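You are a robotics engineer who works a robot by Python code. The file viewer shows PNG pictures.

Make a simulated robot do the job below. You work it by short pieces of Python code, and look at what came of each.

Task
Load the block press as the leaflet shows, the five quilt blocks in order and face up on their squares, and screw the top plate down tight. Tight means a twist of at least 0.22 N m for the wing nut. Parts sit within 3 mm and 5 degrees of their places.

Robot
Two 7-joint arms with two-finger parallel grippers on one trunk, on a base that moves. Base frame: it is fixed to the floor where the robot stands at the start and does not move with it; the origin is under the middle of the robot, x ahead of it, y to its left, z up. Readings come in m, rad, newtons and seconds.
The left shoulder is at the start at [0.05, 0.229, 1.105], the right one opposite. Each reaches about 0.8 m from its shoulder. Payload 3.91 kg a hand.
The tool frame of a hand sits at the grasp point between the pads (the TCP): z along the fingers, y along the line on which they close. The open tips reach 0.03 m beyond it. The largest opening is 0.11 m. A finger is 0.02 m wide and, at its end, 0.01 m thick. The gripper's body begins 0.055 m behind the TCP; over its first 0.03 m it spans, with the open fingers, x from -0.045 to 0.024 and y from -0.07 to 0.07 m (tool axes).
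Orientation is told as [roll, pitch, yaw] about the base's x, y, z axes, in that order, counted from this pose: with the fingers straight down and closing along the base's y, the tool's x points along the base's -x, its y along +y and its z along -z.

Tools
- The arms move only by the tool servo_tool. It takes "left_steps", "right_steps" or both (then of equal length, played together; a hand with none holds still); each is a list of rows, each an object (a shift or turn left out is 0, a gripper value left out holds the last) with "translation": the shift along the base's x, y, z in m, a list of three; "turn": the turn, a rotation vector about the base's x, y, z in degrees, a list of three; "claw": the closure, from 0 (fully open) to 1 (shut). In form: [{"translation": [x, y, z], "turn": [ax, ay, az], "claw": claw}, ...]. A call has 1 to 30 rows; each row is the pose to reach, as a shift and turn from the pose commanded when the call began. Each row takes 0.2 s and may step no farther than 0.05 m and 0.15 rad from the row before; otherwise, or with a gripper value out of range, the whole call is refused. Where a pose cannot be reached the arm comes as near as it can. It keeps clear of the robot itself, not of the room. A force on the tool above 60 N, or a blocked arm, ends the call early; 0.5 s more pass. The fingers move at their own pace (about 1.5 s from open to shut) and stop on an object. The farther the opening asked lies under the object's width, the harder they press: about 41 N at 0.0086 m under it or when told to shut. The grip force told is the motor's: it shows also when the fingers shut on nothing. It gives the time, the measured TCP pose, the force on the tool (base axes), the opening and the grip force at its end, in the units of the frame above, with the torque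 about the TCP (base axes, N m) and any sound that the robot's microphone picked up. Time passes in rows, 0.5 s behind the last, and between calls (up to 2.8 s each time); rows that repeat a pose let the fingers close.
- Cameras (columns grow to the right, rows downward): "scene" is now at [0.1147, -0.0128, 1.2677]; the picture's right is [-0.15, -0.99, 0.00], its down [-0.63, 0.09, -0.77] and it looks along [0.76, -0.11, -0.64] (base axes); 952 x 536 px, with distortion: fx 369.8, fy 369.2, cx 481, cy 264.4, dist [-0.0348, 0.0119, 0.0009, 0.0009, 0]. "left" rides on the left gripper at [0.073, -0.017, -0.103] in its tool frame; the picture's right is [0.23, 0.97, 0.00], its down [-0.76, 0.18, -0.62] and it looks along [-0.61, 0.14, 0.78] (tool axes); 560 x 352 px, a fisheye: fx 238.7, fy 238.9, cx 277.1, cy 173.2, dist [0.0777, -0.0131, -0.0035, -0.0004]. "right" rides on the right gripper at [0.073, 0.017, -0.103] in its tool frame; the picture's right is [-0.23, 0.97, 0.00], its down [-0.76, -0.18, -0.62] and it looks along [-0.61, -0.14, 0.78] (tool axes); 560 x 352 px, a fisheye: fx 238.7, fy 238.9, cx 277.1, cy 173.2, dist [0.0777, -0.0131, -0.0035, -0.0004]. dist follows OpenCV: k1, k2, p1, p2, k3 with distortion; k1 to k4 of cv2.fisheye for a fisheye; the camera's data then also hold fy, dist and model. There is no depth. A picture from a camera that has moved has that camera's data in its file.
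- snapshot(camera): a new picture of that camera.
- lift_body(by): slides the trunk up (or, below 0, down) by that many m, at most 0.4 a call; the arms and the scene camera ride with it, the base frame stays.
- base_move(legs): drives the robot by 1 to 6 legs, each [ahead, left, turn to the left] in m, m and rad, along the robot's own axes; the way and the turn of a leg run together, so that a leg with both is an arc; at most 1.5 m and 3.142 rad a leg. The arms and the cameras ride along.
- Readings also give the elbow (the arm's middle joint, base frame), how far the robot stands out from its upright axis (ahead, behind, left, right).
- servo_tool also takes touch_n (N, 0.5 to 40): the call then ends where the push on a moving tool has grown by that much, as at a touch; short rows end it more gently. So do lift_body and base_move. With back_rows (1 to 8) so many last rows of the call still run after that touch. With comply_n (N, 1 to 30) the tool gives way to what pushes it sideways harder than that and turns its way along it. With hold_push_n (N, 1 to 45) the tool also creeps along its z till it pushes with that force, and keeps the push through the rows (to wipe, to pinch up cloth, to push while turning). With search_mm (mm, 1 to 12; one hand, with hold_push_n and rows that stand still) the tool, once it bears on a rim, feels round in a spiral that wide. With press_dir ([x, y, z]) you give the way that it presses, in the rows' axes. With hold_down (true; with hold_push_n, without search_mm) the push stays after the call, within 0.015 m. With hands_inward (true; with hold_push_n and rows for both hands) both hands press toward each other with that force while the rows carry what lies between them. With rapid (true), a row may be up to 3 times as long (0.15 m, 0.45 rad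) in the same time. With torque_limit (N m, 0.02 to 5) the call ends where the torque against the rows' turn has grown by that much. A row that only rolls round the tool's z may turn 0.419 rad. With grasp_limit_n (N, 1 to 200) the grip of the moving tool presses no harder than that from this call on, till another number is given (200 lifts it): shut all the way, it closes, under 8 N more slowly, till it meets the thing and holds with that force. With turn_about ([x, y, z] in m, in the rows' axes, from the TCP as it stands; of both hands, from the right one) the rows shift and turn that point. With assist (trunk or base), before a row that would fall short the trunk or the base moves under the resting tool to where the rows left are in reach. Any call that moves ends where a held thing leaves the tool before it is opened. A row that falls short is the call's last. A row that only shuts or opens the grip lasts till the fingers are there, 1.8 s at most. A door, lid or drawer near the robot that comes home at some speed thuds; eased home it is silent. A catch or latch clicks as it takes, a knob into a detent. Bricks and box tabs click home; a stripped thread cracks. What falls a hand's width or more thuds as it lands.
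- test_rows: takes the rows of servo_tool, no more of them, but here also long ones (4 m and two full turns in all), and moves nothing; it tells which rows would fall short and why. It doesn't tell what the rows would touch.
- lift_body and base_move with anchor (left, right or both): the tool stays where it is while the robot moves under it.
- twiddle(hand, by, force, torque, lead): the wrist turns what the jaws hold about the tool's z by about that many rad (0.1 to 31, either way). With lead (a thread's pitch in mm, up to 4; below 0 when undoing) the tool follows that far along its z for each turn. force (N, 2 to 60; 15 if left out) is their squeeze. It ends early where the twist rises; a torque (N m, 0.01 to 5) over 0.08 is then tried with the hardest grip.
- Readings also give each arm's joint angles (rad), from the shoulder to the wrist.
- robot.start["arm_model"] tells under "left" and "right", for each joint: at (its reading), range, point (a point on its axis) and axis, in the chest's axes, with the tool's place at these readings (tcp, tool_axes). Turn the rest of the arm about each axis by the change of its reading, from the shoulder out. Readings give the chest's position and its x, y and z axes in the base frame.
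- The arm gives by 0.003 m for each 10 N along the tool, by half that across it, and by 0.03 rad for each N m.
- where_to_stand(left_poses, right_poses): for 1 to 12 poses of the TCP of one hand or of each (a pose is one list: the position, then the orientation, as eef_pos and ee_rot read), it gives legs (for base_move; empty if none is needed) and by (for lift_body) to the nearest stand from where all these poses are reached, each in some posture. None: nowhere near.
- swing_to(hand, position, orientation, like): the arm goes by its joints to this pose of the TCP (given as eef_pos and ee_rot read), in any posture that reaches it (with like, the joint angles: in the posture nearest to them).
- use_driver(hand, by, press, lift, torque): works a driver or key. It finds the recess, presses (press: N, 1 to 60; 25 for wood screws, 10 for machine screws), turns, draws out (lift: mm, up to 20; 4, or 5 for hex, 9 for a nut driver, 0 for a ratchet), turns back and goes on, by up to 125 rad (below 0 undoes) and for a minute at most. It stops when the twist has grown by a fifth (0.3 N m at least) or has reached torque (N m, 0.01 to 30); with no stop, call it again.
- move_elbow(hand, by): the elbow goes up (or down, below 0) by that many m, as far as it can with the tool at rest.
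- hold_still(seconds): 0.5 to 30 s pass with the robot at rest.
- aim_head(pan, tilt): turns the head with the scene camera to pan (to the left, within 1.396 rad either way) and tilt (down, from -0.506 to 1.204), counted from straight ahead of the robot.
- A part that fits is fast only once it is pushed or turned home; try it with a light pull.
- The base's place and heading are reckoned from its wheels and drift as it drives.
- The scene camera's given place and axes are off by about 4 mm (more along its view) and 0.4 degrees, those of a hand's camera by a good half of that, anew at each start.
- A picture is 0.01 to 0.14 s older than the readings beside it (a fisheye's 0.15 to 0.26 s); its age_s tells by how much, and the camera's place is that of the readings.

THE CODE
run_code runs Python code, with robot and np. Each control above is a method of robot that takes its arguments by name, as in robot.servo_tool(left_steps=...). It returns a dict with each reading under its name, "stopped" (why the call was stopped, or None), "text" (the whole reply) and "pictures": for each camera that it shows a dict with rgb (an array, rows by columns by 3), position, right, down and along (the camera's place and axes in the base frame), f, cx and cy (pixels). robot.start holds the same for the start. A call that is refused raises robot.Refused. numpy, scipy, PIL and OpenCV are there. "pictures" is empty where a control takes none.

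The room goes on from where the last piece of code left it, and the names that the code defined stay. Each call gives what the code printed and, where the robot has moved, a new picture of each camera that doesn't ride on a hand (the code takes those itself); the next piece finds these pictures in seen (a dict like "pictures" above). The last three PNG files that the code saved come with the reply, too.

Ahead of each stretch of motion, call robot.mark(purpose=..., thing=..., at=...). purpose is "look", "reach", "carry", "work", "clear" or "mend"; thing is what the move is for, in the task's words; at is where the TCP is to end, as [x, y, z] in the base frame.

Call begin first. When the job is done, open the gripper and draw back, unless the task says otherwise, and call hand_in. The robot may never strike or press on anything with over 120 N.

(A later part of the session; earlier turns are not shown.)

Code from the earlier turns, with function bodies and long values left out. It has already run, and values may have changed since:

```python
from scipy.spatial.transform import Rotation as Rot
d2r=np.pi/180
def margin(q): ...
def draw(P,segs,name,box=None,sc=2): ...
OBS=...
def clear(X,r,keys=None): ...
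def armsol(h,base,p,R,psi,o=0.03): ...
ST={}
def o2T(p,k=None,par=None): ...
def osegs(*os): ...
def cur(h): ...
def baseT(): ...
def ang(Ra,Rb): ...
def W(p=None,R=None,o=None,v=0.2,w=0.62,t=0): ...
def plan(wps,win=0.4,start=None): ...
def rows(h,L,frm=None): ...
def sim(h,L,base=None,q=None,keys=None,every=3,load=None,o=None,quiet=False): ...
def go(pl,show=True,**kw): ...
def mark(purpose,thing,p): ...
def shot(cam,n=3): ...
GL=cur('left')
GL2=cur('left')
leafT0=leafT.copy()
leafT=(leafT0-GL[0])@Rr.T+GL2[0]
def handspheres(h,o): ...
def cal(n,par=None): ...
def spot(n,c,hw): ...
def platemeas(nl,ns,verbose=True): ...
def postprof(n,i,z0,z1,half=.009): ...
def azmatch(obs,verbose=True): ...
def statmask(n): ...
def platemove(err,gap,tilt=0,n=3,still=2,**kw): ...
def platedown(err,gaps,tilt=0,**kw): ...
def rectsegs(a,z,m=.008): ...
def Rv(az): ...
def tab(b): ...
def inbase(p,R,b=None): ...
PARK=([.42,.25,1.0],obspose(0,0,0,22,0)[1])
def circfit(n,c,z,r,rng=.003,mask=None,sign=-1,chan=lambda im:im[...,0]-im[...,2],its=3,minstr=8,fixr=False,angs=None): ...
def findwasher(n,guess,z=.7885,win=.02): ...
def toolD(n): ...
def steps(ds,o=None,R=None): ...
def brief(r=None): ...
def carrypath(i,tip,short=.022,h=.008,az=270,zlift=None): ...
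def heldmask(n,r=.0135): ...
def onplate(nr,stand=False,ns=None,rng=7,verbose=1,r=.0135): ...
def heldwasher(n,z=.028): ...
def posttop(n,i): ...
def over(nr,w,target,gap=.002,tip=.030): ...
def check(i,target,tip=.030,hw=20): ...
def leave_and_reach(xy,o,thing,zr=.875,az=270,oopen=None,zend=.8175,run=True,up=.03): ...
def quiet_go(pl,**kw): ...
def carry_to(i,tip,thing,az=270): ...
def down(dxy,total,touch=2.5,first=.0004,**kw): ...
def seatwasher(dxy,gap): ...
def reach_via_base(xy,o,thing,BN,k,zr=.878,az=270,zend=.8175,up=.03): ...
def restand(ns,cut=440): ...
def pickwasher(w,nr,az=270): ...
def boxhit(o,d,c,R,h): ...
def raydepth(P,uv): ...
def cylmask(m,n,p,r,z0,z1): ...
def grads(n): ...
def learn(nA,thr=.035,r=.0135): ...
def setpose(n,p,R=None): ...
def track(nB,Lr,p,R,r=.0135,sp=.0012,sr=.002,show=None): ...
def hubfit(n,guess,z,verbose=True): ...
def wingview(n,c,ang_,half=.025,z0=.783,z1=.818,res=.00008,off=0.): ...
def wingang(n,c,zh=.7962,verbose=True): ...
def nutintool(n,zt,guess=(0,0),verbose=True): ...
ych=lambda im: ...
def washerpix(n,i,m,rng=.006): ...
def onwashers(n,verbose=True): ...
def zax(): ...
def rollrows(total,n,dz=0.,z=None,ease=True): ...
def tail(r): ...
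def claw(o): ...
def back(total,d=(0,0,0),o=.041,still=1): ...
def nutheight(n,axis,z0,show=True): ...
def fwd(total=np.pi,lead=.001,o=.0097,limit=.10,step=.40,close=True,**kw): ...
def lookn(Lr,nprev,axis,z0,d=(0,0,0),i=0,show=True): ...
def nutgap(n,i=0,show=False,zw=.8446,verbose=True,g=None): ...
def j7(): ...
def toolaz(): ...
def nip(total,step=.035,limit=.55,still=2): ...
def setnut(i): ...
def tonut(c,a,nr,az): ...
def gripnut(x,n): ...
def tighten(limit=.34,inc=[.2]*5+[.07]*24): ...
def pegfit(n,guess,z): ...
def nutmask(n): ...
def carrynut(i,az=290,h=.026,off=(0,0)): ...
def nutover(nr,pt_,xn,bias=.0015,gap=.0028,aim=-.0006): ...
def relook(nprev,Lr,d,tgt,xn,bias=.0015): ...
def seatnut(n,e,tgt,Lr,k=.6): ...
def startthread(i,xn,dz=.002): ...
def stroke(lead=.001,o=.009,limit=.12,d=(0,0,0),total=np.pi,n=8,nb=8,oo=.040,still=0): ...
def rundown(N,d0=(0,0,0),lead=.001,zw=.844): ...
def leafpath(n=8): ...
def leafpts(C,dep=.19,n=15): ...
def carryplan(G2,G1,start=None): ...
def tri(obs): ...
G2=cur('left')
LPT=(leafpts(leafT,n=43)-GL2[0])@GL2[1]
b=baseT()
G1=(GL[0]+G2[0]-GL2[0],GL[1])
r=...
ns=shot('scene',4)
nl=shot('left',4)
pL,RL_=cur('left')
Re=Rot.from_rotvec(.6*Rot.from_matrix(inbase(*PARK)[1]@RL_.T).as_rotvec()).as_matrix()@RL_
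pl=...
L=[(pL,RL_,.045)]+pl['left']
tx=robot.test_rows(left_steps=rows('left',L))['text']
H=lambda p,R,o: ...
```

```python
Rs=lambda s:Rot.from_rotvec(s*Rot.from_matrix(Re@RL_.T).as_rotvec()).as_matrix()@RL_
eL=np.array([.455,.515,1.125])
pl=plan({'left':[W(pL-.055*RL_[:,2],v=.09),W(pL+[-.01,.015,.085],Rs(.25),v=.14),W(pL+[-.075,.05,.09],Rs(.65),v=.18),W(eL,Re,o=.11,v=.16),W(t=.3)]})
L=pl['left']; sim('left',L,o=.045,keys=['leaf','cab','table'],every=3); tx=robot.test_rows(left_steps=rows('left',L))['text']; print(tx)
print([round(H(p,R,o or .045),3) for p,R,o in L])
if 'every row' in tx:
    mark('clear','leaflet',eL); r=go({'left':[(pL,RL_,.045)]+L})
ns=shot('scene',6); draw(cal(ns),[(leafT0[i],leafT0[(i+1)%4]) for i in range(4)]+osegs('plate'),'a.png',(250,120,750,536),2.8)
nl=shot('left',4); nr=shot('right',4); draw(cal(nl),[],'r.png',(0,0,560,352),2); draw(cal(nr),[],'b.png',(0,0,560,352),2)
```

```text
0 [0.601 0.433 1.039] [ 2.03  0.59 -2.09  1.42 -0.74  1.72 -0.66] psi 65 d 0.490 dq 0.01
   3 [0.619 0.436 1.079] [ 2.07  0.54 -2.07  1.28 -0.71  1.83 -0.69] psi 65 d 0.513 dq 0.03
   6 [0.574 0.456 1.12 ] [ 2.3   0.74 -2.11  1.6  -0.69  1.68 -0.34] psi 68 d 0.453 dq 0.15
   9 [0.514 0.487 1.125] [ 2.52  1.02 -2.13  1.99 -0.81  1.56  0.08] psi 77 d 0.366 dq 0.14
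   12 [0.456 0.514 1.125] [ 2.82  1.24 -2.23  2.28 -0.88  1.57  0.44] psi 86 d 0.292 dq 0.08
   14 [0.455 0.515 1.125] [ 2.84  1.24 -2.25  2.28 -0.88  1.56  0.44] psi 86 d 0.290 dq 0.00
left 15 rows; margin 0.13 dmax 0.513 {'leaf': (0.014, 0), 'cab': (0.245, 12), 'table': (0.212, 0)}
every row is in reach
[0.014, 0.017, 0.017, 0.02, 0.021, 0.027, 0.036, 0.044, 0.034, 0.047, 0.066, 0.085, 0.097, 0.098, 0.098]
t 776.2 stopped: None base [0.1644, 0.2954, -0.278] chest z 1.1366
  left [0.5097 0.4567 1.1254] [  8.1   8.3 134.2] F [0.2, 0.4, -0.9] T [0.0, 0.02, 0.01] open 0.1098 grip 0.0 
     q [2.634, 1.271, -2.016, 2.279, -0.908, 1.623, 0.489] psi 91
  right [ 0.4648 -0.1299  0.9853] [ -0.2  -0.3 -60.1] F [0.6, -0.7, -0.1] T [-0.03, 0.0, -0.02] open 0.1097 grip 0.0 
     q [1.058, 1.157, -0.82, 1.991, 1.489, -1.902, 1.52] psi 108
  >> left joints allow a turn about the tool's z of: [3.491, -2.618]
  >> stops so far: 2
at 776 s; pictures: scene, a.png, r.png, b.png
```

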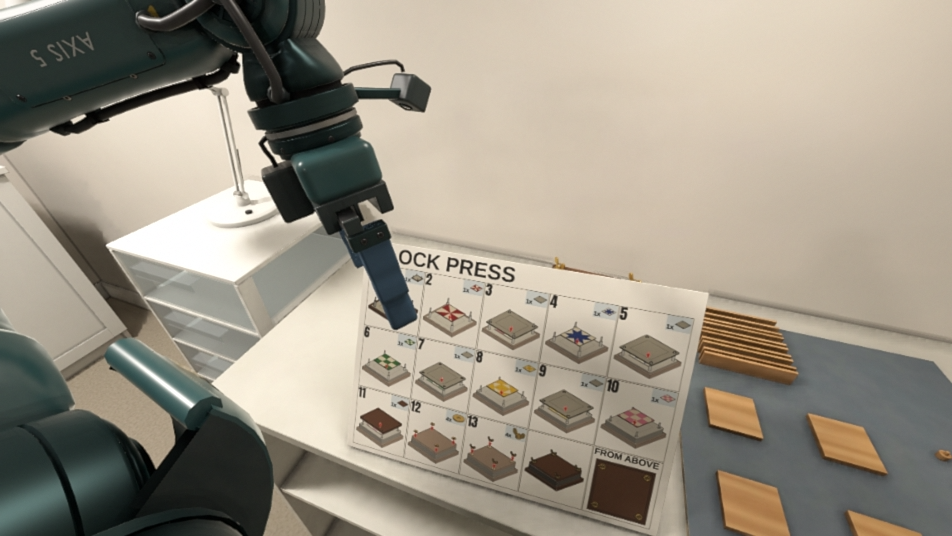

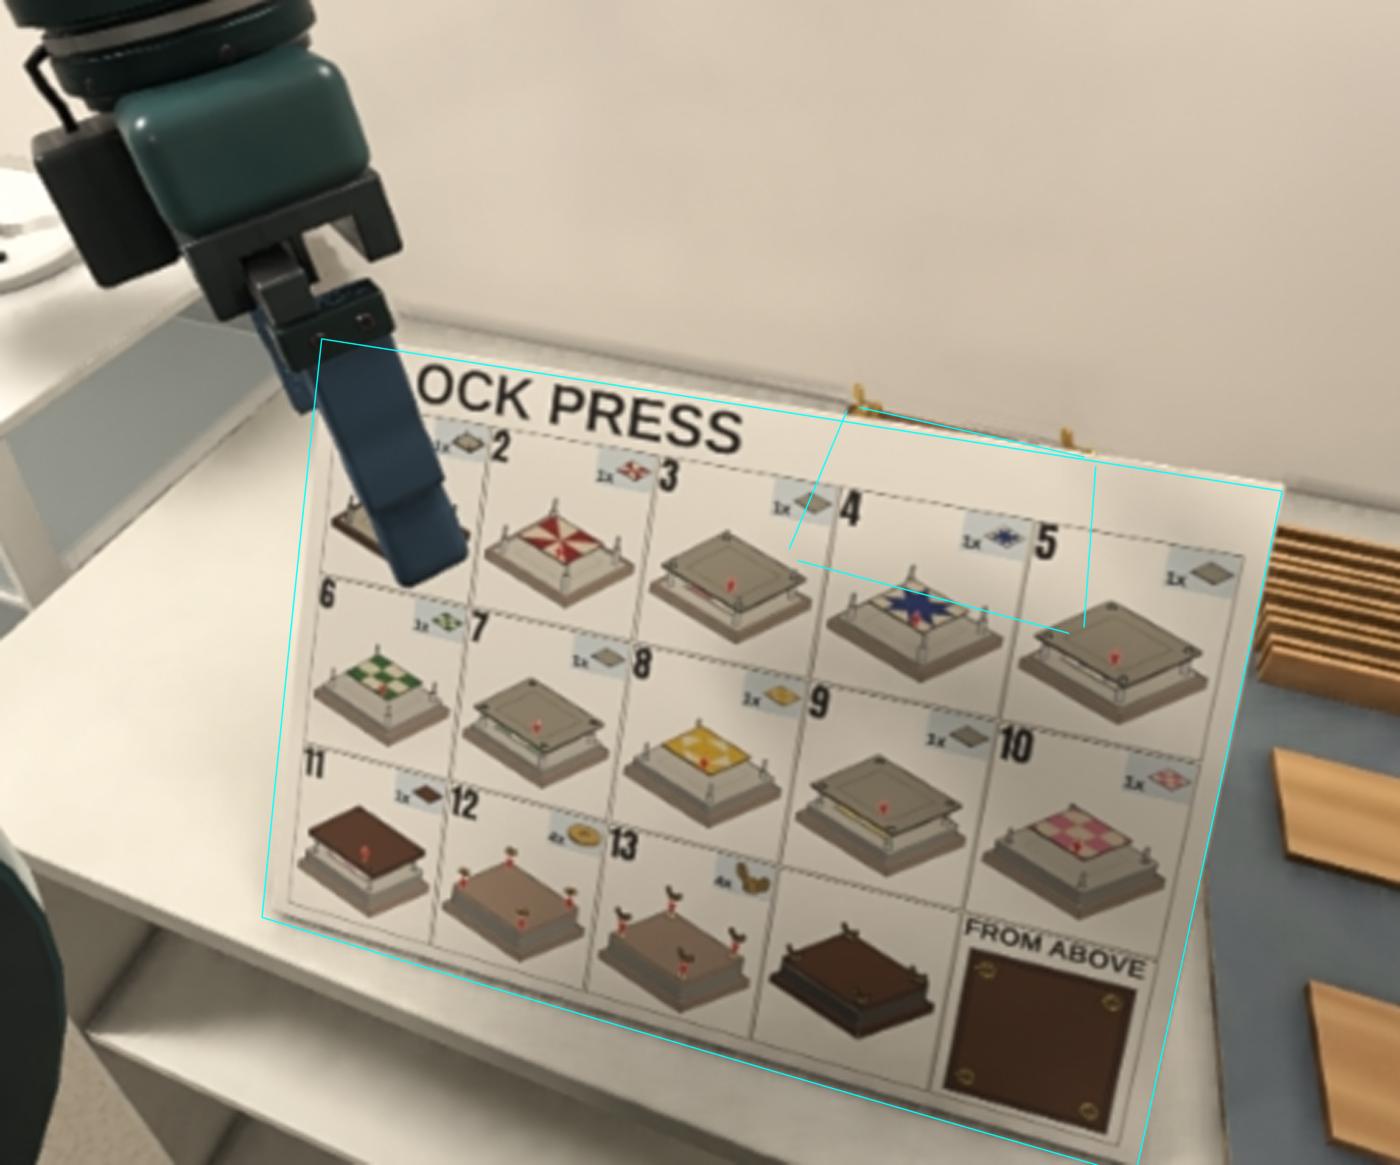

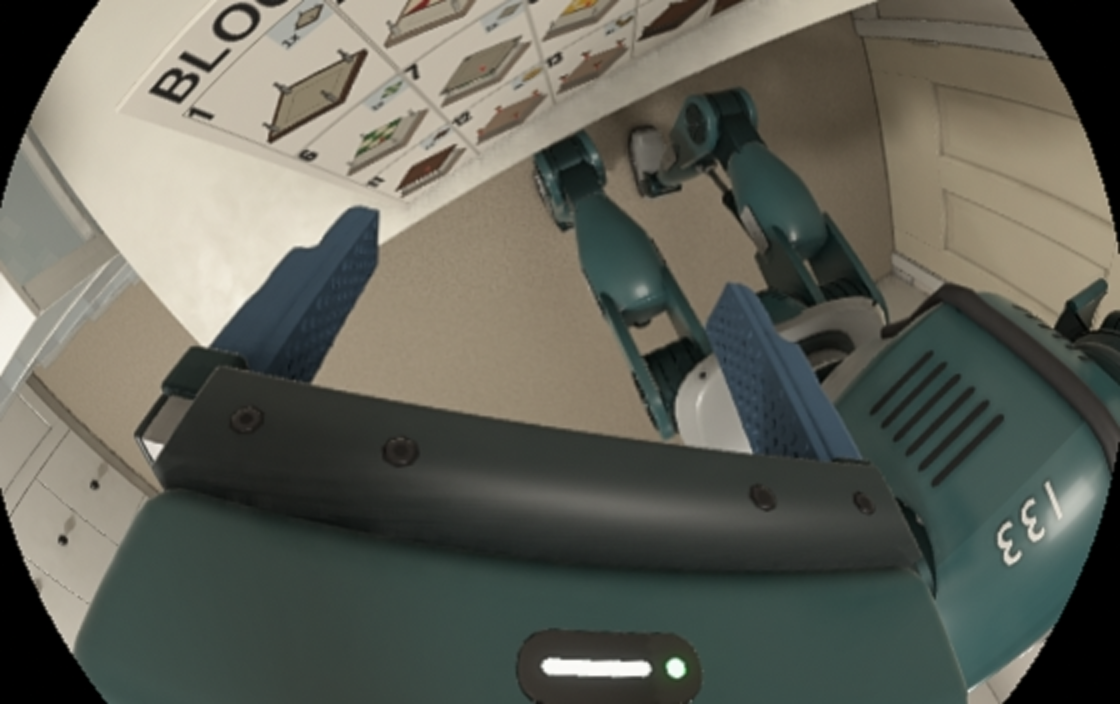

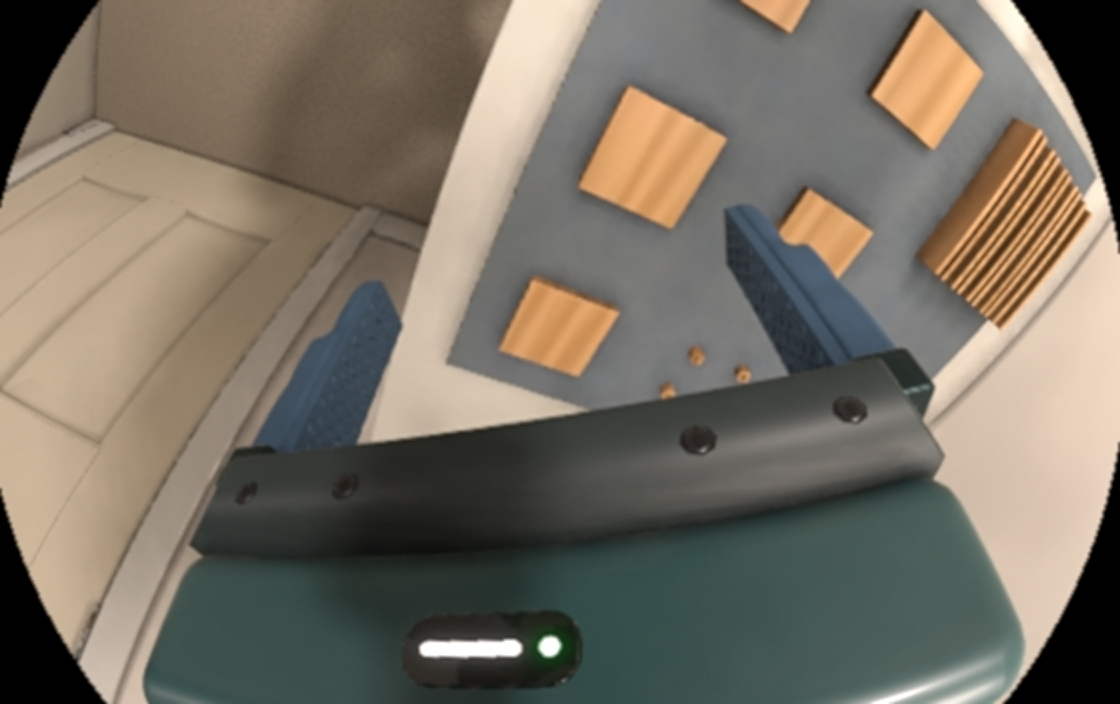

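Request:
hand_in()

```text
Handed in.
```

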